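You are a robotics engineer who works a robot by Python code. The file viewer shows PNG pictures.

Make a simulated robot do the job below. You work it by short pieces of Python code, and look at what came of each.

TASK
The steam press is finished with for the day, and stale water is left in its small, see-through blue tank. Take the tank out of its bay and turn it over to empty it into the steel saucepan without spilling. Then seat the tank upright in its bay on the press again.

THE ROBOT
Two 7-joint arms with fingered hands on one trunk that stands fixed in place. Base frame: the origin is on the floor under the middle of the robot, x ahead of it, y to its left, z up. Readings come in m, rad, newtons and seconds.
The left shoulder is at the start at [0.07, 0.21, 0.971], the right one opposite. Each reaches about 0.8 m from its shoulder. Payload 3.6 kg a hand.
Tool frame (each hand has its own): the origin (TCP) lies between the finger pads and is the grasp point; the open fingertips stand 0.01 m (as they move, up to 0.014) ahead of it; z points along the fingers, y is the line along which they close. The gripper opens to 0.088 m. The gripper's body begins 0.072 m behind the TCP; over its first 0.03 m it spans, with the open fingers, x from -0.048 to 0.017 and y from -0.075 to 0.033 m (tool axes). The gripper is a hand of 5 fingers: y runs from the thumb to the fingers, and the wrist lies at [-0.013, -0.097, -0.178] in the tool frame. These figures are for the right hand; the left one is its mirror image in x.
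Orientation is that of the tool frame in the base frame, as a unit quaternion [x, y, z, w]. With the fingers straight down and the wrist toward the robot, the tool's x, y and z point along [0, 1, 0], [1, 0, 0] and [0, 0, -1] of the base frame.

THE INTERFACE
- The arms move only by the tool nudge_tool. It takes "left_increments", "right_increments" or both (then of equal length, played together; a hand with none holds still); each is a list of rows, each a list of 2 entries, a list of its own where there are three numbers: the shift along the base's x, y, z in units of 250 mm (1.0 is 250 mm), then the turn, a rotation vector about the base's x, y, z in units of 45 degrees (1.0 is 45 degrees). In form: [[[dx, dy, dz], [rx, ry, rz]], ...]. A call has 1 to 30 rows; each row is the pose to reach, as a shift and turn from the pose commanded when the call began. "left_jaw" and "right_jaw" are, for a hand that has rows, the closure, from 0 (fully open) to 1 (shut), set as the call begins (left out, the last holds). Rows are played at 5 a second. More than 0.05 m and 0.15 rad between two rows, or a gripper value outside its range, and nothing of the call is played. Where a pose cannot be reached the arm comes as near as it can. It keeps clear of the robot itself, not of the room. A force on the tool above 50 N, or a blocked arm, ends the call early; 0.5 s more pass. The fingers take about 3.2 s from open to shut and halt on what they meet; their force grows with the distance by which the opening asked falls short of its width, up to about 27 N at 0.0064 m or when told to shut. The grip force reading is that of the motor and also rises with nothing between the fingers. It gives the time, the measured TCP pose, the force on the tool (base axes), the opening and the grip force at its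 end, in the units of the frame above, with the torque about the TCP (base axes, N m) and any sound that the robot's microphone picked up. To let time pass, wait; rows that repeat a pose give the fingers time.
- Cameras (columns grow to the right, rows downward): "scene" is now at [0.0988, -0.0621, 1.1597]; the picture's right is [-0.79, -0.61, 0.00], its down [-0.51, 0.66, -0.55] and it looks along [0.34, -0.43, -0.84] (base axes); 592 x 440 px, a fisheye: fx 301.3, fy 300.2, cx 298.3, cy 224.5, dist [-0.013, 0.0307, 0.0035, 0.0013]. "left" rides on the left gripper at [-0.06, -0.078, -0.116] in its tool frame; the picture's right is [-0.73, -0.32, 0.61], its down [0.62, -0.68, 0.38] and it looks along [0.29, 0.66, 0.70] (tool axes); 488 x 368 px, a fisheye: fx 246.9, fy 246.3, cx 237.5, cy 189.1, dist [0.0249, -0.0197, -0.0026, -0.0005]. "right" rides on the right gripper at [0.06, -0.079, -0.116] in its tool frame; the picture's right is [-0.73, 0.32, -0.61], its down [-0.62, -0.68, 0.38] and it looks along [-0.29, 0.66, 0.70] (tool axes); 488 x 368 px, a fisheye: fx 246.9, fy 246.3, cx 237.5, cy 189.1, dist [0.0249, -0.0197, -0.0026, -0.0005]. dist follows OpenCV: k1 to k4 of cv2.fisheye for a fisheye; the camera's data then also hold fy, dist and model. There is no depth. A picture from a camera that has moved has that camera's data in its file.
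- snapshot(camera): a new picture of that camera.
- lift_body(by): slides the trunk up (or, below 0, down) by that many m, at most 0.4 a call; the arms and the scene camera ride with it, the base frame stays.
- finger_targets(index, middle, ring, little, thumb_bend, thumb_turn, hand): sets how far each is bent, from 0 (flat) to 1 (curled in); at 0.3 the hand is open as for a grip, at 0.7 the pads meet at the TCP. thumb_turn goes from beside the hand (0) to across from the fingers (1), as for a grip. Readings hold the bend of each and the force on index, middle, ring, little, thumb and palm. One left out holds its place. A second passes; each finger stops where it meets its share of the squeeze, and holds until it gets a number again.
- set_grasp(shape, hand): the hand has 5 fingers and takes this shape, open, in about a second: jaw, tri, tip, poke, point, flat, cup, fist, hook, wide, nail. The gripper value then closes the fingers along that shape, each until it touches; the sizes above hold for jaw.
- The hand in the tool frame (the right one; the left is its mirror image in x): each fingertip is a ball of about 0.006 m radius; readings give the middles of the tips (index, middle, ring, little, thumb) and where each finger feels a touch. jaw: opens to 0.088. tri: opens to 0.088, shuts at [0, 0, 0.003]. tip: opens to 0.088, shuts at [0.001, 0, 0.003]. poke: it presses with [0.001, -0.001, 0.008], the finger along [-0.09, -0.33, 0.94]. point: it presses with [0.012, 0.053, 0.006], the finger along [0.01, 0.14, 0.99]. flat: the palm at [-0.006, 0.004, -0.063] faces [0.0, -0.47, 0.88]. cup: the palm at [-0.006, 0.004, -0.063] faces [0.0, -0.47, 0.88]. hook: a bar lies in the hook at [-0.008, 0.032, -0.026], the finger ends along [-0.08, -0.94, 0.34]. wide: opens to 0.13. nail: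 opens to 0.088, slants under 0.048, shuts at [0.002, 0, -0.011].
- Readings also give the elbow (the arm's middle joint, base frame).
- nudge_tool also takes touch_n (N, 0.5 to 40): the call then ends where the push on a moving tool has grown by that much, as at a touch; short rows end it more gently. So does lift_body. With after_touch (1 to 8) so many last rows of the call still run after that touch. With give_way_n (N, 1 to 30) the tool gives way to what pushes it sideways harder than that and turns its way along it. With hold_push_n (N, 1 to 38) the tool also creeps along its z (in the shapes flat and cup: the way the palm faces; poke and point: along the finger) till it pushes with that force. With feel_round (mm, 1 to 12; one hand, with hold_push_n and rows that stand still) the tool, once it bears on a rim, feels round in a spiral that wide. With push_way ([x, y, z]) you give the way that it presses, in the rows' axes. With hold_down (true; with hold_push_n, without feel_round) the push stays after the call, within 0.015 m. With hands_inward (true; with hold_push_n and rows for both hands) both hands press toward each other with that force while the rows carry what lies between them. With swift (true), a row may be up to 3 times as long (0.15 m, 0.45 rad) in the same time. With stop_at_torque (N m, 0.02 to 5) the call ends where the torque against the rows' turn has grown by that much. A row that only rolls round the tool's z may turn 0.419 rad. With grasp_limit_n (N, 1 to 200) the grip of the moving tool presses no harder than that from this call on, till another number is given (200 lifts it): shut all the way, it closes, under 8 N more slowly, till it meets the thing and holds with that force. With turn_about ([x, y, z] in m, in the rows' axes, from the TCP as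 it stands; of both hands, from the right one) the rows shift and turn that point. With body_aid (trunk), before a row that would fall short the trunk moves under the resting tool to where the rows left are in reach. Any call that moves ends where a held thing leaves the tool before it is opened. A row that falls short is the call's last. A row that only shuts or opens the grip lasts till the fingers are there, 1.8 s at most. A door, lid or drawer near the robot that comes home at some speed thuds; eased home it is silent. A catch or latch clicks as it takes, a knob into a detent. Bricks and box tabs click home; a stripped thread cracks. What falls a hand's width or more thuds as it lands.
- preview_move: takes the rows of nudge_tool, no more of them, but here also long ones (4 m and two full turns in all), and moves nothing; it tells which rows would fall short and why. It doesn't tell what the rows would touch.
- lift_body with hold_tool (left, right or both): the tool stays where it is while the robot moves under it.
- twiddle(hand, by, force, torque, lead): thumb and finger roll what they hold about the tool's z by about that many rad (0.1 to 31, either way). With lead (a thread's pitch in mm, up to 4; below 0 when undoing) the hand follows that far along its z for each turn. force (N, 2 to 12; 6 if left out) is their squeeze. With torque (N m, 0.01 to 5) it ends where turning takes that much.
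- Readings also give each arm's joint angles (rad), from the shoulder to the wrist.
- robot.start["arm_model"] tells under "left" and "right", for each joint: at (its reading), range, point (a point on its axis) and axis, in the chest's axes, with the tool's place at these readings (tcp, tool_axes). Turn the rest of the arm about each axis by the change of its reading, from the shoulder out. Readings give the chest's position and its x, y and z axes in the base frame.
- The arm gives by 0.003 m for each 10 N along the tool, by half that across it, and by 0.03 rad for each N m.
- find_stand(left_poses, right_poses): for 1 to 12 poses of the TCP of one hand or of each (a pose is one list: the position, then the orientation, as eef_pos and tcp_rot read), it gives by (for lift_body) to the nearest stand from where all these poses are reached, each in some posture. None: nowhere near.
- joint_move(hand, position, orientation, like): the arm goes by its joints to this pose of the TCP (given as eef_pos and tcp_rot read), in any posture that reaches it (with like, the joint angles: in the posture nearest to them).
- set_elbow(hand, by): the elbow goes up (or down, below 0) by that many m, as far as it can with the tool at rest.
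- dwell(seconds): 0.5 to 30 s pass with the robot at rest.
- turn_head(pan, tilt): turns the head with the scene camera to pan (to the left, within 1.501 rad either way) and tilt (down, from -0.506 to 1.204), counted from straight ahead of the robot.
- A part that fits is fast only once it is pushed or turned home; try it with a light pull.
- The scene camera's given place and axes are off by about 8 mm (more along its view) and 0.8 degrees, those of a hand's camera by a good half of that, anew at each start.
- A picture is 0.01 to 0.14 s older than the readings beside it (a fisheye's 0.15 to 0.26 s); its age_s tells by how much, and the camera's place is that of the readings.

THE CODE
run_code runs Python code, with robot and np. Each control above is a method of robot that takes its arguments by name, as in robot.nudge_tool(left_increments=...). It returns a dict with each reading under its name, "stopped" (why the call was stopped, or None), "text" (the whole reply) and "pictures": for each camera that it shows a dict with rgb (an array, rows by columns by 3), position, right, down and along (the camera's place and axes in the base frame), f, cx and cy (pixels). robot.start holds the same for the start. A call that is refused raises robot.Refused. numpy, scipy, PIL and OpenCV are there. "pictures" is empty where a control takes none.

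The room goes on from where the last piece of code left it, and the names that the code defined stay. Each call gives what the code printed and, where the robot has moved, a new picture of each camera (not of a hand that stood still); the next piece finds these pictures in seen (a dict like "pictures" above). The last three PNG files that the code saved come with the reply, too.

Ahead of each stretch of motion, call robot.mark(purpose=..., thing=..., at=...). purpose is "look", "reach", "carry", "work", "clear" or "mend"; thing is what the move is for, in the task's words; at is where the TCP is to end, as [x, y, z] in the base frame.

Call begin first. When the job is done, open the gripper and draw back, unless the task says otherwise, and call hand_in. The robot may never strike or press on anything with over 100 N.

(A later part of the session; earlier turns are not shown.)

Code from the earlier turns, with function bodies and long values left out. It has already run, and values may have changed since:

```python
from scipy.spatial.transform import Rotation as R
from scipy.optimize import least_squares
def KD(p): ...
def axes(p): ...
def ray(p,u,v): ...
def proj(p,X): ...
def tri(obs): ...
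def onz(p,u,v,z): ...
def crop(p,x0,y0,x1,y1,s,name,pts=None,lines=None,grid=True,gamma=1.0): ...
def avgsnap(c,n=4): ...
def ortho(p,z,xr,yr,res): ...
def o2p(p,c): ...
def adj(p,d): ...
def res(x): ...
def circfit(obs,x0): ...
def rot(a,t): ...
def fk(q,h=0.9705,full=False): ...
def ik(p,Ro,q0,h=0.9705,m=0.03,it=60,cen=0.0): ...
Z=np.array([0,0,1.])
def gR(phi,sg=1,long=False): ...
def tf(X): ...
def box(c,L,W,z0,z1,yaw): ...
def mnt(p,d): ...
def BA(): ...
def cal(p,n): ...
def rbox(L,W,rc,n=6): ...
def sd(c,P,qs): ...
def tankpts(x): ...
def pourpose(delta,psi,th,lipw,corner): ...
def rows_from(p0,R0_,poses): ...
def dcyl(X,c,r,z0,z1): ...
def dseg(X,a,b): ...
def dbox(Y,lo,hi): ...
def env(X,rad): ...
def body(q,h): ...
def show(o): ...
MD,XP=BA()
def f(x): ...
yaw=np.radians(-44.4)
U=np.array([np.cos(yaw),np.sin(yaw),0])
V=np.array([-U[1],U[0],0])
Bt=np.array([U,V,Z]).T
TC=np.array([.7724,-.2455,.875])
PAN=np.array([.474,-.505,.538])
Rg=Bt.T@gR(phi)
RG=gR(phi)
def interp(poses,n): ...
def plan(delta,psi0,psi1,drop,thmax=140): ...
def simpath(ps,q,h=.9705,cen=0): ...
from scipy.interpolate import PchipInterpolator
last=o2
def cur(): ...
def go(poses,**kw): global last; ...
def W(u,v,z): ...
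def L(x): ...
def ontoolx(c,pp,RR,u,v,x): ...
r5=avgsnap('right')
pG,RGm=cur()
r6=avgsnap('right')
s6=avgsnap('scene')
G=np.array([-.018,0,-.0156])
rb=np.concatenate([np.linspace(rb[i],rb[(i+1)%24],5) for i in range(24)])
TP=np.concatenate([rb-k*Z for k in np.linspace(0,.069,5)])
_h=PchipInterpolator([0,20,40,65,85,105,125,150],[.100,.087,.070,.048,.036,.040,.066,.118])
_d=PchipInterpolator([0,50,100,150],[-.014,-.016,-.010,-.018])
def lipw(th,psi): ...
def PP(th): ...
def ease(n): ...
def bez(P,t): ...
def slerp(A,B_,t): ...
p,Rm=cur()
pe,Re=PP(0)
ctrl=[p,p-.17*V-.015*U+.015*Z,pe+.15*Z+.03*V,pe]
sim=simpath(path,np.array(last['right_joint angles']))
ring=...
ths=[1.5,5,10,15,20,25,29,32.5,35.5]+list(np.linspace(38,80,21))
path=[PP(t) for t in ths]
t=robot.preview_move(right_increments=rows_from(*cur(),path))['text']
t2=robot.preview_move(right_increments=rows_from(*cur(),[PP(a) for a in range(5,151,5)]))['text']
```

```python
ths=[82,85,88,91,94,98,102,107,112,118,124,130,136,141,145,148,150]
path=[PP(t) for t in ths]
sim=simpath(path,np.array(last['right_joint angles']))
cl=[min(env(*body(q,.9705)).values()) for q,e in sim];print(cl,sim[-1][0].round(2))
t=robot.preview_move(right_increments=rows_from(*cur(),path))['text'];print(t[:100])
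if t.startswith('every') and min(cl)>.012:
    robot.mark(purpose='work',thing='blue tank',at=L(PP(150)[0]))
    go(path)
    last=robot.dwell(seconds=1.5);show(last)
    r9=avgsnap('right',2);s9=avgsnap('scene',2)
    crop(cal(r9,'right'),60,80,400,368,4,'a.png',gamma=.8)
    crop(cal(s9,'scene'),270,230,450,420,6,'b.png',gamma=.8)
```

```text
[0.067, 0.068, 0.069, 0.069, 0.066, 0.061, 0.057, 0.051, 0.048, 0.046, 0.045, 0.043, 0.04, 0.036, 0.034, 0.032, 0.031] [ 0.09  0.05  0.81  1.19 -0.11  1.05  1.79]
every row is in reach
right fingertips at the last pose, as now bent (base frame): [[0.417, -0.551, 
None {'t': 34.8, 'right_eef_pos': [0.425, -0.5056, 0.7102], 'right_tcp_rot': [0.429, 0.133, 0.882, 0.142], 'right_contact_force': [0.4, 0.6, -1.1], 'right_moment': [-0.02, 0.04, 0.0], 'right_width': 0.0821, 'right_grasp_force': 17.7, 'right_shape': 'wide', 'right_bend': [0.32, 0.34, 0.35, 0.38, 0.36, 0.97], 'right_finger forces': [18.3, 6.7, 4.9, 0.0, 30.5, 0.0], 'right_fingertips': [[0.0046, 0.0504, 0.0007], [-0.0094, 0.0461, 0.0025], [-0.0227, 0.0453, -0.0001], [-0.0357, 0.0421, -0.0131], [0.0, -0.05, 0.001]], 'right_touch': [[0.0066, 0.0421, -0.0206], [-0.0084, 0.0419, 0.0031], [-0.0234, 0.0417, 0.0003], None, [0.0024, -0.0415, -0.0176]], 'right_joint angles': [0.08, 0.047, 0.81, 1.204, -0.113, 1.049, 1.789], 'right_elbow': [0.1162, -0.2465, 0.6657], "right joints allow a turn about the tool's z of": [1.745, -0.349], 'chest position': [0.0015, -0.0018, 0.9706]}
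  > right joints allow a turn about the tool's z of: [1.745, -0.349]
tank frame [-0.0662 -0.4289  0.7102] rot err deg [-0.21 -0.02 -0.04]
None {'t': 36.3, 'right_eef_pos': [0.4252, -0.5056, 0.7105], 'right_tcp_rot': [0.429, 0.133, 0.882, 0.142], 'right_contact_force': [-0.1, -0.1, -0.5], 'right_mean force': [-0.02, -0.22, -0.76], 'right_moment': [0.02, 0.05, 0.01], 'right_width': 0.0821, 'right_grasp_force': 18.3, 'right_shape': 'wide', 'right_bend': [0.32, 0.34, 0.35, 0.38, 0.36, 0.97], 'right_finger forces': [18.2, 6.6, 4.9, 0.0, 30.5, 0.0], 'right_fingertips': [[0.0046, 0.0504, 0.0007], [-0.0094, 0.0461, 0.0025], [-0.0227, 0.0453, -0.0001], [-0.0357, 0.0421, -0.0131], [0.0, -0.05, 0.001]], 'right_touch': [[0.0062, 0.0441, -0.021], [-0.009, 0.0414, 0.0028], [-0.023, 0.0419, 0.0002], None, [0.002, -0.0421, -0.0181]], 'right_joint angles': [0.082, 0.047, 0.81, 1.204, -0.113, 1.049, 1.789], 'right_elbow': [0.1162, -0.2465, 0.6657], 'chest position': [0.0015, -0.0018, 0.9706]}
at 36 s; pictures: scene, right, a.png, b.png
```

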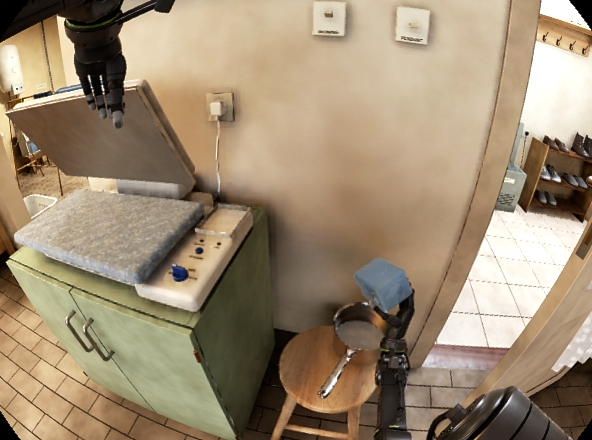

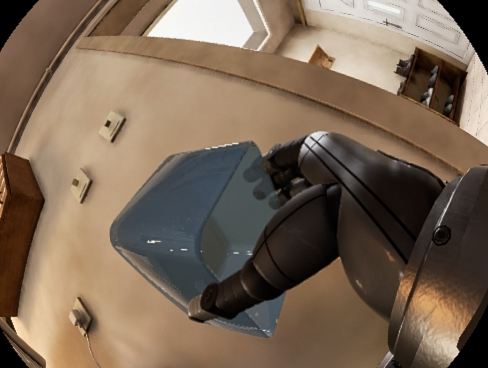

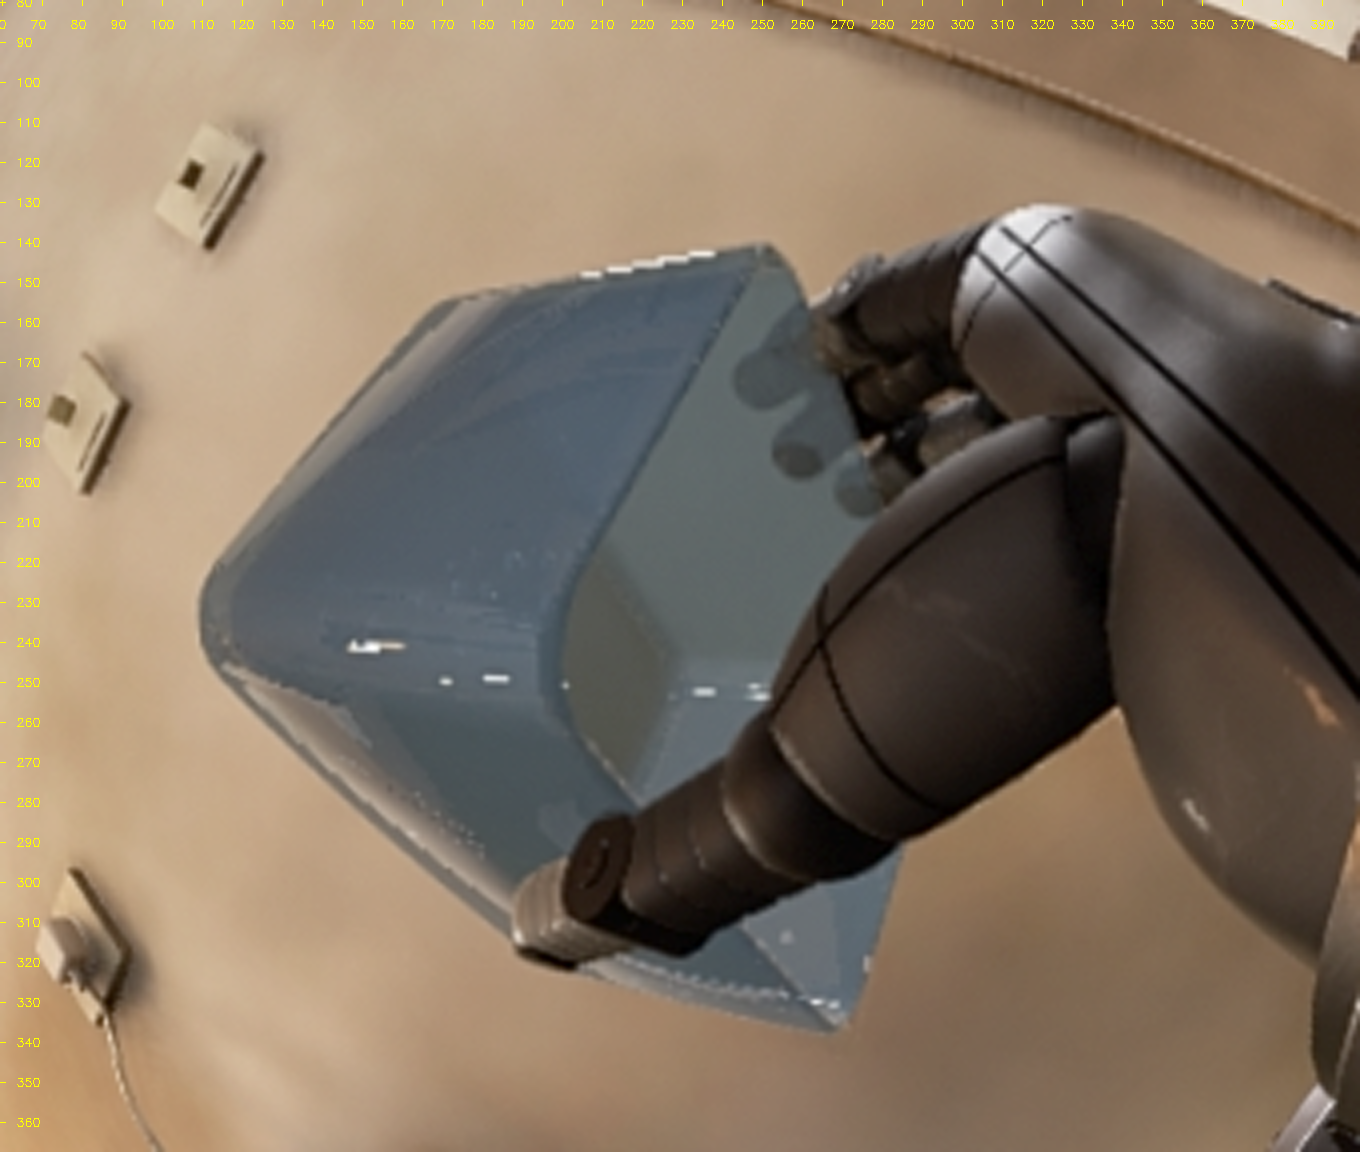

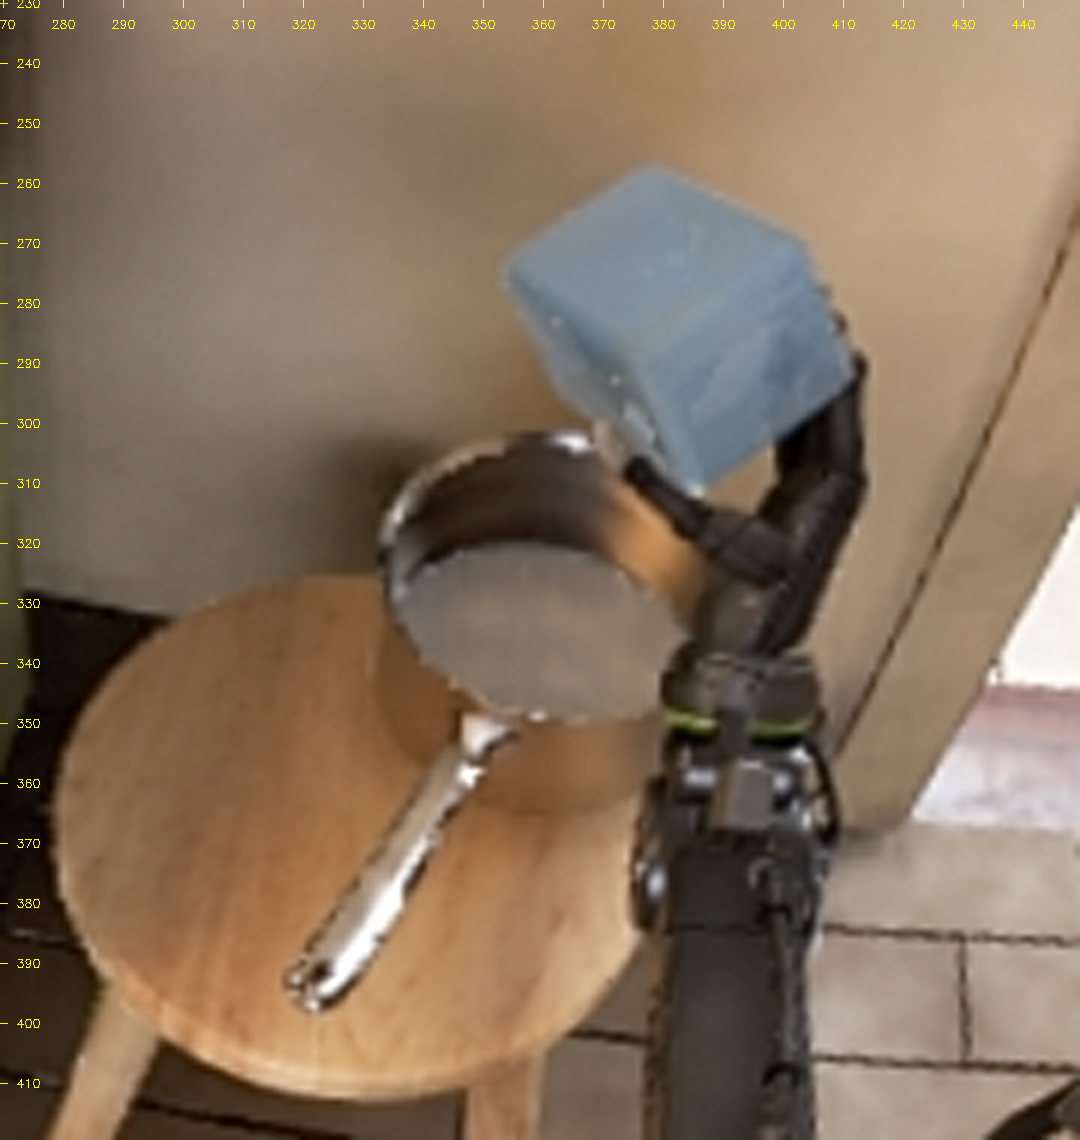

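```python
pe=W(-.020,-.018,.888)
def retpath(hl,start,psi_end):
    steps=np.array([2,5,7]+[7.9]*15+[7,5,3.5,2]);steps*=150/steps.sum()
    th=np.r_[150-np.cumsum(steps),np.zeros(8)].clip(0);out=[]
    for i,a in enumerate(th):
        u=np.clip((i+1-start)/(30-start),0,1);sx=u*u*(3-2*u);uz=np.clip(u*1.45,0,1);sz=uz*uz*(3-2*uz)
        psi=(psi_end+(-147.5-psi_end)*a/150)*(1-sx)+(np.degrees(yaw)-45)*sx
        lp=lipw(150,-147.5);lp[2]=PAN[2]+np.interp(a,[100,150],[hl,.118])
        le=pe+Bt@(np.array([.055,-.038,0])-G)
        lw=lp+(le-lp)*[sx,sx,sz]
        p_,Ro,Rt=pourpose(-45,psi,a,lw,(1,-1));out.append((p_,Ro))
    return out
for hl,start,pe_ in ((.118,11,-110),(.118,11,-120),(.10,13,-110),(.10,13,-120),(.118,11,-100)):
    path=retpath(hl,start,pe_)
    sim=simpath(path,np.array(last['right_joint angles']));Q=np.array([q for q,e in sim])
    print(hl,start,pe_,robot.preview_move(right_increments=rows_from(*cur(),path))['text'].split('right fingertips')[0][:200].strip(),'err',round(max(e for q,e in sim),4),'dq',np.abs(np.diff(Q,axis=0)).max(0).round(2),Q[-1].round(2),
      'clear',min(min(env(*body(q,.9705)).values()) for q in Q),min(min(env(pp+(TP-G)@(Ro@Rg.T).T,0).values()) for pp,Ro in path),
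      'step',max(np.linalg.norm(a[0]-b[0]) for a,b in zip(path,path[1:])).round(3),max(R.from_matrix(a[1]@b[1].T).magnitude() for a,b in zip(path,path[1:])))
```

```text
0.118 11 -110 every row is in reach err 0.0365 dq [0.14 0.25 0.17 0.1  1.24 0.13 1.24] [-1.1   2.52  0.96  1.19  1.83 -0.61 -0.43] clear 0.035 0.018 step 0.029 0.1500770178124364
0.118 11 -120 every row is in reach err 0.0365 dq [0.11 0.24 0.17 0.1  0.75 0.11 0.77] [-1.1   2.52  0.96  1.19  1.83 -0.61 -0.43] clear 0.035 0.018 step 0.029 0.15083470007687091
0.1 13 -110 every row is in reach err 0.0002 dq [0.57 0.19 0.5  0.12 1.07 0.24 1.15] [ 1.46  0.46 -0.95  0.89  1.05 -1.15 -0.64] clear 0.012 0.02 step 0.037 0.15016956751168756
0.1 13 -120 every row is in reach err 0.0001 dq [0.46 0.2  0.46 0.11 0.55 0.22 0.65] [ 1.45  0.45 -0.91  0.89  1.03 -1.17 -0.65] clear 0.012 0.015 step 0.036 0.15124650502902393
0.118 11 -100 right hand would fall short: row 27, 28, 29, 30 (row 27: joint 1, 2 at its end (1 is at the shoulder); short by 0.004 m and 0.0 rad; another posture of the arm reaches the last pose; with body_aid the err 0.0365 dq [0.15 0.27 0.17 0.1  0.33 0.1  0.37] [-1.1   2.52  0.96  1.19 -1.31  0.61  2.71] clear 0.035 0.019 step 0.03 0.15046933131291698
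at 36 s; pictures: scene
```

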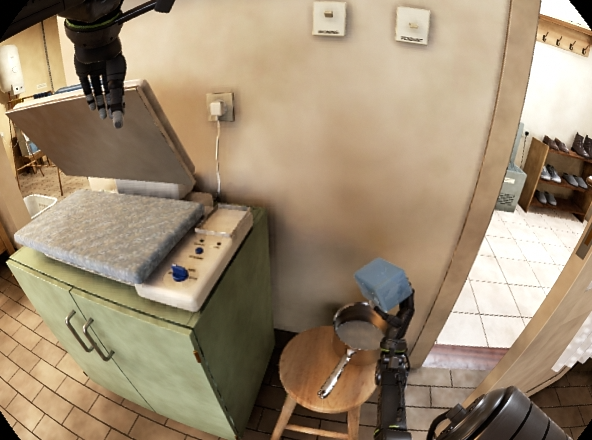

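```python
qa=np.array(last['right_joint angles']);qb,e=ik(pe,RG,[1.42,.44,-.8,.9,.95,-1.2,-.66]);print(qb.round(2),e)
def envraw(X,rad):
    Y=np.c_[(X-TC)@U,(X-TC)@V,X[:,2]]
    D=[dcyl(X,PAN,.09,.44,.54),dseg(X,XP['htip'],XP['hroot'])-.012,.175-Y[:,0],dbox(Y,[-.32,-.062,0],[.17,.7,.819])]
    return np.array([(v-rad).min() for v in D])
lipT=np.array([.055,-.038,0])
def jp(x,t): return bez([qa,qa+(qb-qa)/4+x[:7],qa+(qb-qa)/2+x[7:14],qa+3*(qb-qa)/4+x[14:],qb],t)
ts=np.linspace(0,1,25)[1:-1]
def f(x):
    e=list(x*.5)
    for t in ts:
        q=jp(x,t);p_,Ro,ps,as_=fk(q,full=True);Rt=Ro@Rg.T;tilt=np.degrees(np.arccos(np.clip(Rt[2,2],-1,1)));lp=p_+Rt@(lipT-G)
        e+=list(np.minimum(envraw(*body(q,.9705))-[.035,.04,.06,.04],0)*100)
        e+=list(np.minimum(envraw(p_+(TP[::3]-G)@Rt.T,0)-[.06,.06,.08,np.interp(t,[.6,.85,1],[.06,.028,.016])],0)*150)
        e+=list((lp[:2]-PAN[:2])*np.interp(tilt,[70,100],[0,8]))
        e+=list(Rt[:2,2]*np.interp(t,[.75,.9],[0,4]))
        J=np.r_[np.cross(as_,p_-ps).T,as_.T];n=np.linalg.svd(J)[2][-1]
        e.append(abs(n@(jp(x,t+.01)-q))/.01*.25)
    return np.array(e)
o=least_squares(f,np.zeros(21),max_nfev=40);xj=o.x;print(o.cost)
tt=np.linspace(0,1,301);PS=[fk(jp(xj,t)) for t in tt]
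dp,dR=cur()[0]-PS[0][0],R.from_matrix(cur()[1]@PS[0][1].T).as_rotvec()
PS=[(a+dp*(1-t),R.from_rotvec(dR*(1-t)).as_matrix()@A) for (a,A),t in zip(PS,tt)]
ds=[0]+[np.hypot(np.linalg.norm(a[0]-b[0])/.05,R.from_matrix(a[1]@b[1].T).magnitude()/.15) for a,b in zip(PS,PS[1:])];cs=np.cumsum(ds);print('len',cs[-1])
w=np.r_[.3,.6,.85,np.ones(22),.85,.7,.55,.35,.15];ss=np.cumsum(w)/w.sum()*cs[-1]
path=[PS[min(300,int(round(np.interp(a,cs,np.arange(301)))))] for a in ss]
sim=simpath(path,qa)
for (q,e),(pp,Ro) in list(zip(sim,path)):
    Rt=Ro@Rg.T
    print(tf(pp),round(np.degrees(np.arccos(min(1,Rt[2,2])))),(pp+Rt@(lipT-G)-PAN).round(3),q.round(2),round(e,3),envraw(pp+(TP-G)@Rt.T,0).min().round(3),min(env(*body(q,.9705)).values()))
print(robot.preview_move(right_increments=rows_from(*cur(),path))['text'][:200],max(np.linalg.norm(a[0]-b[0]) for a,b in zip(path,path[1:])).round(3),max(R.from_matrix(a[1]@b[1].T).magnitude() for a,b in zip(path,path[1:])))
```

```text
[ 1.42  0.42 -0.81  0.89  0.95 -1.2  -0.68] 0.00015443980000885805
2.2278992544941656
len 26.276137410664216
[-0.067  -0.4279  0.7064] 147 [0.013 0.01  0.112] [ 0.06  0.05  0.81  1.22 -0.13  1.03  1.77] 0.0 0.11 0.036
[-0.0681 -0.4264  0.7008] 143 [0.009 0.009 0.103] [ 0.04  0.05  0.81  1.24 -0.17  1.    1.73] 0.0 0.1 0.04
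[-0.0693 -0.4233  0.6928] 136 [0.004 0.007 0.089] [ 0.    0.05  0.8   1.27 -0.22  0.96  1.69] 0.0 0.086 0.048
[-0.0698 -0.4177  0.6841] 127 [-0.001  0.003  0.075] [-0.04  0.06  0.79  1.32 -0.29  0.9   1.62] 0.0 0.071 0.053
[-0.0687 -0.4105  0.6783] 119 [-0.003 -0.     0.066] [-0.07  0.07  0.77  1.36 -0.35  0.84  1.57] 0.0 0.062 0.057
[-0.0662 -0.4019  0.6754] 111 [-0.003 -0.003  0.061] [-0.09  0.08  0.75  1.41 -0.42  0.78  1.52] 0.0 0.058 0.061
[-0.0612 -0.3887  0.6758] 103 [ 0.002 -0.007  0.063] [-0.11  0.1   0.72  1.46 -0.5   0.7   1.46] 0.0 0.059 0.068
[-0.0544 -0.3734  0.681 ] 96 [ 0.011 -0.009  0.071] [-0.11  0.13  0.68  1.51 -0.58  0.62  1.41] 0.0 0.067 0.074
[-0.0465 -0.3564  0.6907] 90 [ 0.024 -0.011  0.084] [-0.11  0.15  0.64  1.56 -0.65  0.54  1.37] 0.0 0.08 0.083
[-0.0371 -0.3358  0.7065] 84 [ 0.041 -0.01   0.106] [-0.09  0.19  0.58  1.61 -0.72  0.44  1.34] 0.0 0.095 0.091
[-0.0269 -0.3119  0.7294] 80 [ 0.062 -0.006  0.134] [-0.05  0.23  0.51  1.66 -0.8   0.33  1.32] 0.0 0.104 0.107
[-0.0172 -0.2851  0.7594] 77 [0.085 0.002 0.17 ] [-0.01  0.29  0.41  1.71 -0.86  0.19  1.32] 0.0 0.094 0.132
[-0.0098 -0.2585  0.7925] 75 [0.106 0.012 0.208] [ 0.04  0.38  0.29  1.75 -0.9   0.02  1.33] 0.0 0.086 0.145
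[-0.0052 -0.2327  0.8264] 74 [0.125 0.025 0.245] [ 0.11  0.5   0.14  1.79 -0.87 -0.17  1.33] 0.0 0.081 0.142
[-0.0034 -0.2019  0.8662] 73 [0.145 0.045 0.288] [ 0.24  0.63 -0.04  1.81 -0.75 -0.39  1.26] 0.0 0.079 0.128
[-0.0053 -0.1724  0.8994] 71 [0.162 0.067 0.323] [ 0.4   0.7  -0.2   1.83 -0.6  -0.57  1.14] 0.0 0.062 0.104
[-0.0108 -0.14    0.9262] 66 [0.177 0.093 0.352] [ 0.58  0.72 -0.36  1.82 -0.41 -0.73  0.99] 0.0 0.059 0.093
[-0.0186 -0.1111  0.9396] 60 [0.188 0.118 0.369] [ 0.75  0.71 -0.48  1.8  -0.23 -0.86  0.83] 0.0 0.061 0.094
[-0.027  -0.0881  0.9426] 52 [0.196 0.139 0.378] [ 0.88  0.69 -0.57  1.76 -0.08 -0.97  0.69] 0.0 0.058 0.096
[-0.0349 -0.0712  0.94  ] 45 [0.201 0.155 0.382] [ 0.98  0.67 -0.63  1.71  0.06 -1.05  0.56] 0.0 0.053 0.092
[-0.0421 -0.0586  0.9345] 37 [0.206 0.167 0.384] [ 1.06  0.64 -0.69  1.66  0.18 -1.13  0.44] 0.0 0.047 0.074
[-0.0488 -0.049   0.9275] 29 [0.21  0.177 0.384] [ 1.13  0.61 -0.73  1.6   0.3  -1.2   0.31] 0.0 0.041 0.059
[-0.0544 -0.042   0.92  ] 21 [0.215 0.185 0.384] [ 1.2   0.58 -0.77  1.52  0.42 -1.25  0.18] 0.0 0.035 0.047
[-0.0581 -0.0369  0.913 ] 14 [0.223 0.191 0.384] [ 1.25  0.55 -0.79  1.44  0.53 -1.3   0.04] 0.0 0.031 0.038
[-0.0591 -0.0325  0.9065] 7 [0.233 0.195 0.382] [ 1.31  0.51 -0.81  1.33  0.64 -1.33 -0.11] 0.0 0.028 0.03
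[-0.0561 -0.0286  0.9015] 3 [0.246 0.196 0.379] [ 1.34  0.48 -0.82  1.23  0.73 -1.33 -0.26] 0.0 0.027 0.024
[-0.0481 -0.0242  0.897 ] 0 [0.263 0.195 0.375] [ 1.38  0.46 -0.82  1.11  0.82 -1.31 -0.42] 0.0 0.024 0.018
[-0.0368 -0.0207  0.8931] 1 [0.279 0.191 0.371] [ 1.39  0.44 -0.81  1.01  0.88 -1.27 -0.55] 0.0 0.02 0.014
[-0.0243 -0.0185  0.8893] 0 [0.293 0.185 0.367] [ 1.41  0.42 -0.79  0.92  0.92 -1.23 -0.65] 0.0 0.017 0.013
[-0.0201 -0.0181  0.888 ] 0 [0.297 0.182 0.366] [ 1.41  0.42 -0.79  0.9   0.93 -1.21 -0.68] 0.0 0.016 0.013
every row is in reach
right fingertips at the last pose, as now bent (base frame): [[0.778, -0.207, 0.883], [0.785, -0.219, 0.888], [0.792, -0.227, 0.897], [0.794, -0.233, 0.915], [0.711, -0.281, 0.88 0.05 0.15865948293506718
at 36 s; pictures: scene
```

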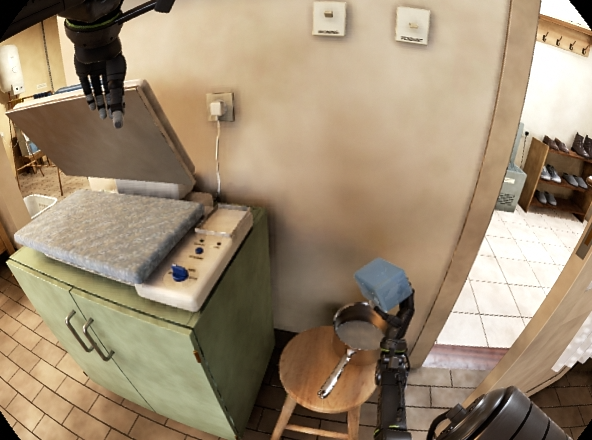

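```python
pe=W(-.04,-.185,.878);Re=rot(Z,np.radians(-10))@RG
qb,e=ik(pe,Re,[1.15,.95,-.8,1.6,1.05,-1.25,-.3],m=.08);print(qb.round(2),e)
def f(x):
    e=list(x*.5)
    for t in ts:
        q=jp(x,t);p_,Ro,ps,as_=fk(q,full=True);Rt=Ro@Rg.T;tilt=np.degrees(np.arccos(np.clip(Rt[2,2],-1,1)));lp=p_+Rt@(lipT-G)
        e+=list(np.minimum(envraw(*body(q,.9705))-[.035,.04,.06,.04],0)*100)
        e+=list(np.minimum(envraw(p_+(TP[::3]-G)@Rt.T,0)-[.065,.065,.09,.06],0)*150)
        e+=list((lp[:2]-PAN[:2])*np.interp(tilt,[40,90],[0,8]))
        J=np.r_[np.cross(as_,p_-ps).T,as_.T];n=np.linalg.svd(J)[2][-1]
        e.append(abs(n@(jp(x,t+.01)-q))/.01*.25)
    return np.array(e)
o=least_squares(f,np.zeros(21),max_nfev=40);xj=o.x;print(o.cost)
tt=np.linspace(0,1,1501);PS=[fk(jp(xj,t)) for t in tt]
dp,dR=cur()[0]-PS[0][0],R.from_matrix(cur()[1]@PS[0][1].T).as_rotvec()
PS=[(a+dp*(1-t),R.from_rotvec(dR*(1-t)).as_matrix()@A) for (a,A),t in zip(PS,tt)]
ds=[0]+[np.hypot(np.linalg.norm(a[0]-b[0])/.04,R.from_matrix(a[1]@b[1].T).magnitude()/.15) for a,b in zip(PS,PS[1:])];cs=np.cumsum(ds);print('len',cs[-1])
w=np.r_[.3,.6,.85,np.ones(24),.8,.55,.25];ss=np.cumsum(w)/w.sum()*cs[-1]
path=[PS[int(round(np.interp(a,cs,np.arange(1501))))] for a in ss]
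sim=simpath(path,qa)
for (q,e),(pp,Ro) in list(zip(sim,path)):
    Rt=Ro@Rg.T
    print(tf(pp),round(np.degrees(np.arccos(min(1,Rt[2,2])))),(pp+Rt@(lipT-G)-PAN).round(3),q.round(2),round(e,3),min(env(pp+(TP-G)@Rt.T,0).values()),min(env(*body(q,.9705)).values()))
print(robot.preview_move(right_increments=rows_from(*cur(),path[2:]+[(W(-.018,-.01,.885),RG),(pG,RG)]))['text'][:200],max(np.linalg.norm(a[0]-b[0]) for a,b in zip(path,path[1:])).round(3),max(R.from_matrix(a[1]@b[1].T).magnitude() for a,b in zip(path,path[1:])))
```

```text
[ 1.18  0.99 -0.8   1.64  1.04 -1.3  -0.3 ] 8.770445862815192e-06
1.334788256382247
len 22.8666714269115
[-0.065  -0.4274  0.7108] 148 [0.015 0.011 0.118] [ 0.06  0.04  0.81  1.24 -0.13  1.    1.78] 0.0 0.115 0.037
[-0.0628 -0.4248  0.7112] 144 [0.014 0.01  0.113] [ 0.03  0.04  0.8   1.3  -0.16  0.91  1.77] 0.0 0.11 0.046
[-0.0596 -0.4216  0.7111] 138 [0.012 0.009 0.108] [-0.01  0.03  0.78  1.39 -0.2   0.8   1.76] 0.0 0.104 0.057
[-0.0555 -0.4182  0.7102] 131 [0.009 0.006 0.101] [-0.06  0.04  0.76  1.47 -0.25  0.66  1.74] 0.0 0.097 0.07
[-0.051  -0.4148  0.7086] 124 [0.006 0.003 0.094] [-0.1   0.06  0.73  1.55 -0.3   0.53  1.73] 0.0 0.091 0.082
[-0.0464 -0.411   0.7066] 117 [ 0.003 -0.001  0.089] [-0.14  0.09  0.7   1.62 -0.34  0.4   1.73] 0.0 0.085 0.092
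[-0.0414 -0.4063  0.7043] 110 [ 0.    -0.005  0.084] [-0.18  0.14  0.66  1.67 -0.39  0.27  1.72] 0.0 0.08 0.101
[-0.0363 -0.4     0.7021] 104 [-0.001 -0.008  0.081] [-0.21  0.2   0.6   1.72 -0.43  0.14  1.72] 0.0 0.077 0.109
[-0.0311 -0.3913  0.7002] 97 [ 0.    -0.01   0.079] [-0.24  0.27  0.54  1.76 -0.45  0.01  1.71] 0.0 0.075 0.116
[-0.026  -0.38    0.6987] 90 [ 0.004 -0.01   0.079] [-0.26  0.36  0.47  1.79 -0.46 -0.12  1.7 ] 0.0 0.075 0.122
[-0.0213 -0.3659  0.6979] 84 [ 0.01  -0.008  0.081] [-0.26  0.46  0.38  1.8  -0.45 -0.24  1.67] 0.0 0.07 0.12
[-0.0172 -0.3491  0.6976] 78 [ 0.018 -0.004  0.084] [-0.25  0.56  0.29  1.82 -0.42 -0.34  1.64] 0.0 0.066 0.119
[-0.0139 -0.331   0.698 ] 73 [0.028 0.001 0.088] [-0.22  0.66  0.2   1.82 -0.38 -0.44  1.6 ] 0.0 0.064 0.119
[-0.0112 -0.3123  0.699 ] 67 [0.039 0.007 0.094] [-0.16  0.75  0.1   1.81 -0.32 -0.52  1.54] 0.0 0.065 0.12
[-0.0089 -0.2936  0.7011] 62 [0.051 0.013 0.101] [-0.08  0.84 -0.01  1.81 -0.26 -0.59  1.48] 0.0 0.069 0.121
[-0.0068 -0.276   0.7045] 57 [0.062 0.019 0.11 ] [ 0.01  0.91 -0.13  1.8  -0.17 -0.64  1.4 ] 0.0 0.075 0.119
[-0.0047 -0.2603  0.7097] 51 [0.073 0.023 0.121] [ 0.13  0.97 -0.25  1.78 -0.07 -0.69  1.3 ] 0.0 0.084 0.117
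[-0.0026 -0.2468  0.7172] 46 [0.083 0.026 0.136] [ 0.26  1.01 -0.37  1.77  0.05 -0.74  1.17] 0.0 0.092 0.115
[-0.001  -0.2354  0.7275] 40 [0.093 0.028 0.153] [ 0.39  1.04 -0.47  1.75  0.18 -0.79  1.02] 0.0 0.09 0.114
[-4.000e-04 -2.259e-01  7.399e-01] 35 [0.101 0.03  0.172] [ 0.51  1.05 -0.55  1.74  0.3  -0.84  0.86] 0.0 0.089 0.114
[-0.0013 -0.2177  0.7543] 30 [0.109 0.033 0.194] [ 0.62  1.05 -0.61  1.72  0.42 -0.89  0.7 ] 0.0 0.082 0.114
[-0.0035 -0.2107  0.7696] 25 [0.116 0.036 0.215] [ 0.72  1.05 -0.66  1.71  0.53 -0.94  0.55] 0.0 0.077 0.102
[-0.007  -0.2044  0.786 ] 20 [0.123 0.04  0.238] [ 0.8   1.04 -0.69  1.7   0.63 -1.    0.4 ] 0.0 0.073 0.092
[-0.0116 -0.1991  0.8025] 16 [0.129 0.045 0.26 ] [ 0.88  1.03 -0.72  1.69  0.72 -1.06  0.26] 0.0 0.07 0.083
[-0.0169 -0.1947  0.819 ] 12 [0.135 0.05  0.281] [ 0.95  1.02 -0.73  1.68  0.79 -1.11  0.13] 0.0 0.07 0.077
[-0.0228 -0.191   0.8357] 9 [0.14  0.056 0.303] [ 1.02  1.01 -0.75  1.67  0.87 -1.17 -0.  ] 0.0 0.07 0.074
[-0.0293 -0.1881  0.8523] 5 [0.145 0.062 0.324] [ 1.08  1.   -0.76  1.66  0.93 -1.22 -0.12] 0.0 0.071 0.075
[-0.0344 -0.1864  0.8648] 3 [0.149 0.068 0.339] [ 1.12  0.99 -0.77  1.65  0.98 -1.27 -0.21] 0.0 0.073 0.078
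[-0.0383 -0.1854  0.8742] 1 [0.151 0.072 0.351] [ 1.15  0.98 -0.77  1.64  1.02 -1.3  -0.28] 0.0 0.076 0.082
[-0.04  -0.185  0.878] 0 [0.152 0.074 0.356] [ 1.16  0.98 -0.77  1.64  1.03 -1.31 -0.3 ] 0.0 0.077 0.083
every row is in reach
right fingertips at the last pose, as now bent (base frame): [[0.794, -0.196, 0.855], [0.801, -0.208, 0.86], [0.808, -0.217, 0.869], [0.81, -0.223, 0.886], [0.727, -0.27, 0.857]] 0.019 0.125105557242842
at 36 s; pictures: scene
```

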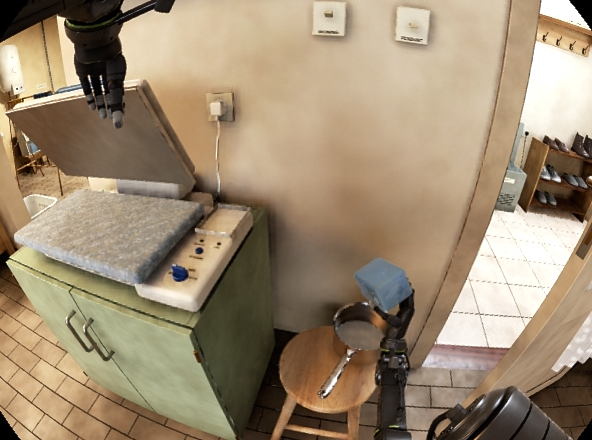

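```python
pb=W(-.0196,-.010,.885)
robot.mark(purpose='carry',thing='blue tank',at=L(pG))
go(path)
if last['stopped'] is None:
    p,Rm=cur()
    path2=[(bez([p,p+.04*V+.014*Z,pb-.05*V+.008*Z,pb],t),slerp(Rm,RG,min(1,t*1.2))) for t in ease(10)]
    t=robot.preview_move(right_increments=rows_from(p,Rm,path2+[(pG,RG)]))['text'];print(t[:100])
    if t.startswith('every') and last['right_finger forces'][4]>20:
        go(path2)
r10=avgsnap('right');s10=avgsnap('scene')
crop(r6,60,110,320,360,5,'a.png',gamma=.8)
crop(r10,60,110,320,360,5,'b.png',gamma=.8)
crop(s10,170,140,290,260,8,'c.png',gamma=.8)
```

```text
None {'t': 42.7, 'right_eef_pos': [0.6164, -0.3504, 0.8767], 'right_tcp_rot': [0.445, 0.863, -0.108, 0.212], 'right_contact_force': [0.3, 0.7, -1.4], 'right_moment': [0.04, 0.02, -0.02], 'right_width': 0.0821, 'right_grasp_force': 17.9, 'right_shape': 'wide', 'right_bend': [0.32, 0.34, 0.35, 0.38, 0.36, 0.97], 'right_finger forces': [18.4, 6.5, 4.6, 0.0, 29.5, 0.0], 'right_fingertips': [[0.0046, 0.0504, 0.0007], [-0.0094, 0.0461, 0.0025], [-0.0227, 0.0453, -0.0001], [-0.0357, 0.0421, -0.0131], [0.0, -0.05, 0.001]], 'right_touch': [[0.0075, 0.0436, -0.0207], [-0.0094, 0.0423, 0.003], [-0.023, 0.0414, 0.0003], None, [0.0013, -0.0421, -0.0164]], 'right_joint angles': [1.23, 1.016, -0.871, 1.648, 1.07, -1.271, -0.269], 'right_elbow': [0.2505, -0.4581, 0.9283], "right joints allow a turn about the tool's z of": [0.698, -1.222], 'chest position': [0.0037, -0.0011, 0.9712]}
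  > right joints allow a turn about the tool's z of: [0.698, -1.222]
tank frame [-0.0381 -0.1841  0.8767] rot err deg [ 0.21  0.43 -0.12]
every row is in reach
right fingertips at the last pose, as now bent (base frame): [[0.792, -0.195, 
None {'t': 45.2, 'right_eef_pos': [0.75, -0.2386, 0.8848], 'right_tcp_rot': [0.366, 0.898, -0.095, 0.224], 'right_contact_force': [-1.8, 0.7, -1.3], 'right_moment': [0.01, 0.04, 0.01], 'right_width': 0.0825, 'right_grasp_force': 17.6, 'right_shape': 'wide', 'right_bend': [0.32, 0.34, 0.35, 0.38, 0.36, 0.97], 'right_finger forces': [18.1, 6.3, 4.7, 0.0, 29.1, 0.0], 'right_fingertips': [[0.0046, 0.0504, 0.0007], [-0.0094, 0.0461, 0.0025], [-0.0227, 0.0453, -0.0001], [-0.0357, 0.0421, -0.0131], [0.0, -0.05, 0.001]], 'right_touch': [[0.0077, 0.0429, -0.0213], [-0.0089, 0.0424, 0.0026], [-0.0227, 0.0417, 0.0003], None, [0.0014, -0.0419, -0.0172]], 'right_joint angles': [1.489, 0.454, -1.014, 0.887, 1.079, -1.131, -0.618], 'right_elbow': [0.3572, -0.3212, 0.9613], "right joints allow a turn about the tool's z of": [1.396, -0.349], 'chest position': [0.0034, -0.0016, 0.972]}
  > right joints allow a turn about the tool's z of: [1.396, -0.349]
tank frame [-0.0208 -0.0107  0.8848] rot err deg [-0.38 -0.17 -0.04]
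at 45 s; pictures: scene, right, a.png, b.png, c.png
```

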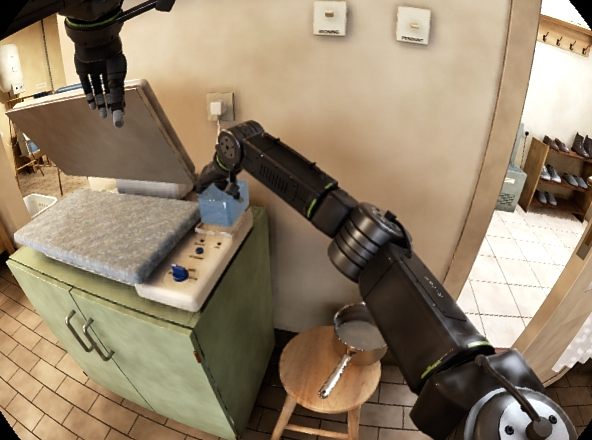

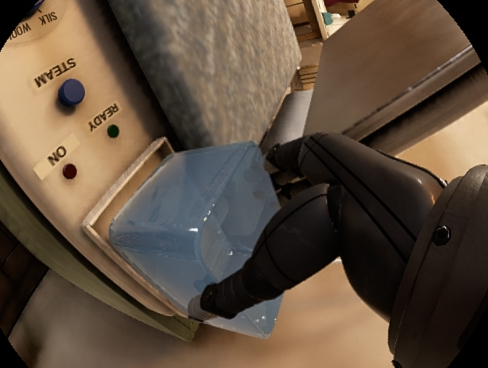

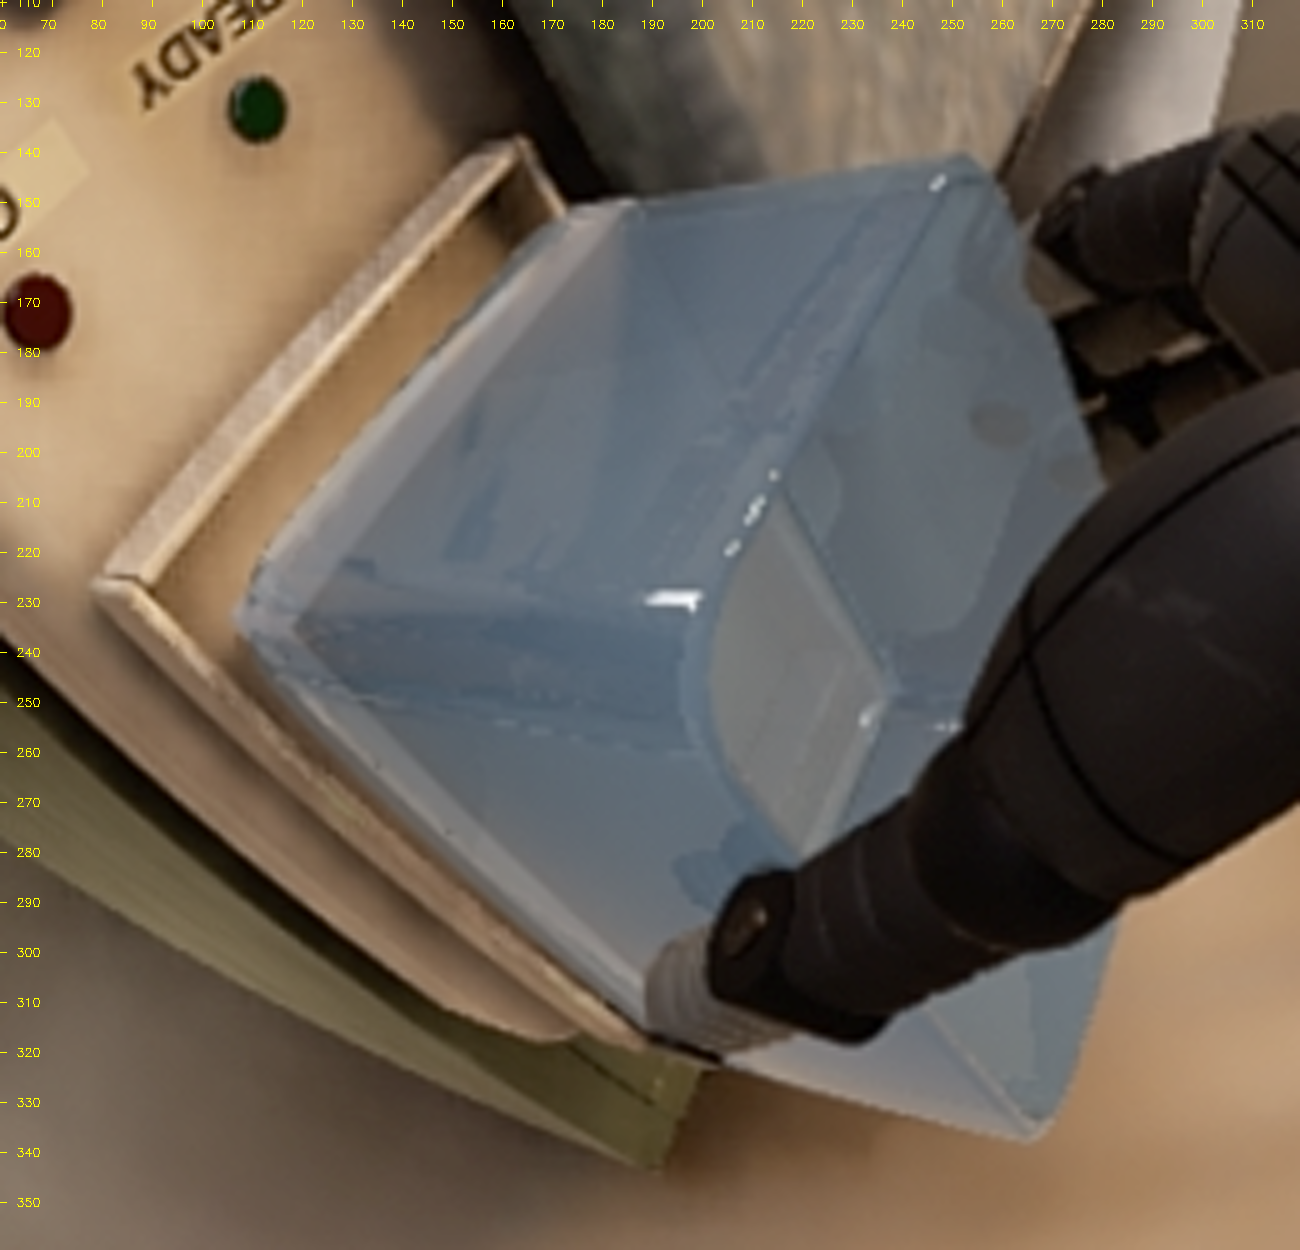

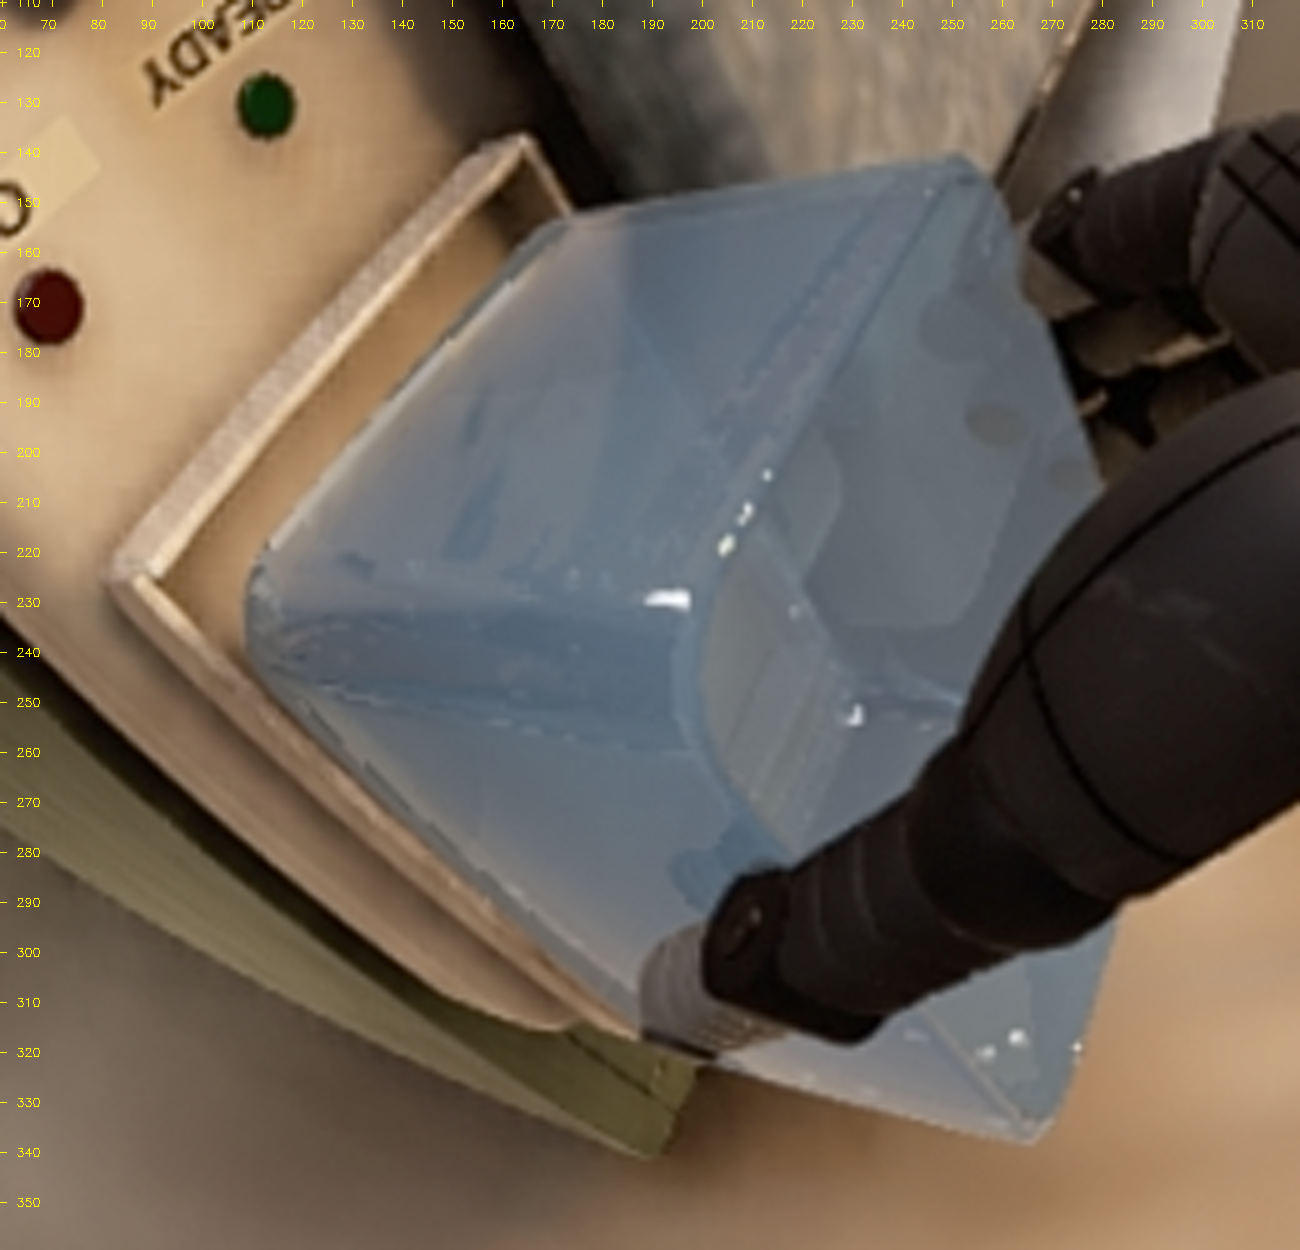

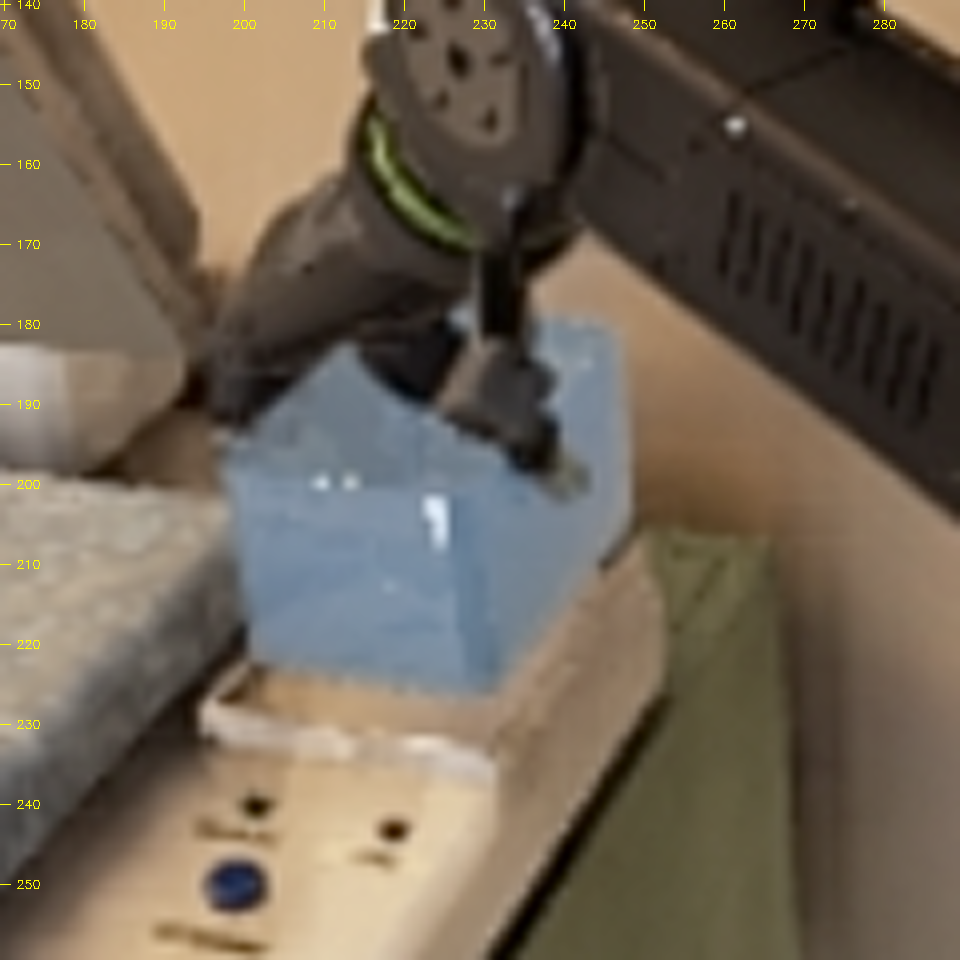

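```python
robot.mark(purpose='carry',thing='blue tank',at=L(W(-.017,0,.859)))
go([(W(*w),RG) for w in [(-.0192,-.0065,.8815),(-.0178,-.0025,.8775),(-.017,-.0004,.8745),(-.0168,-.0002,.871),(-.0168,-.0002,.867),(-.0168,-.0002,.863),(-.0168,-.0002,.8605),(-.0168,-.0002,.8585),(-.0168,-.0002,.8565)]],touch_n=4)
r11=avgsnap('right');s11=avgsnap('scene')
crop(r5,60,110,320,360,4,'a.png',gamma=.8)
crop(r11,60,110,320,360,4,'b.png',gamma=.8)
crop(s11,170,140,290,260,8,'c.png',gamma=.8)
```

```text
stopped in row 9 (right hand): the force on the tool changed by as much as was asked; the commanded pose now lies on the row's line, as far along as the tool got {'t': 47.9, 'right_eef_pos': [0.7607, -0.2343, 0.8595], 'right_tcp_rot': [0.368, 0.898, -0.091, 0.224], 'right_contact_force': [-0.5, 0.7, 0.9], 'right_moment': [-0.04, 0.05, -0.03], 'right_width': 0.0828, 'right_grasp_force': 17.9, 'right_shape': 'wide', 'right_bend': [0.31, 0.34, 0.35, 0.38, 0.36, 0.98], 'right_finger forces': [17.8, 6.2, 5.4, 0.0, 30.0, 0.1], 'right_fingertips': [[0.0046, 0.0504, 0.0007], [-0.0094, 0.0459, 0.0039], [-0.0227, 0.0453, -0.0001], [-0.0357, 0.0421, -0.0131], [-0.0012, -0.0504, 0.0005]], 'right_touch': [[0.0075, 0.0433, -0.0215], [-0.0086, 0.042, 0.0044], [-0.0228, 0.0419, 0.0005], None, [0.0008, -0.0423, -0.0184]], 'right_joint angles': [1.457, 0.415, -1.011, 0.819, 1.07, -1.07, -0.646], 'right_elbow': [0.361, -0.3121, 0.9527], "right joints allow a turn about the tool's z of": [1.396, -0.175], 'chest position': [0.0031, -0.0014, 0.972]}
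  > right joints allow a turn about the tool's z of: [1.396, -0.175]
  > stopped in row 9 (right hand): the force on the tool changed by as much as was asked; the commanded pose now lies on the row's line, as far along as the tool got
tank frame [-1.620e-02 -2.000e-04  8.595e-01] rot err deg [ 0.08  0.02 -0.15]
at 48 s; pictures: scene, right, a.png, b.png, c.png
```

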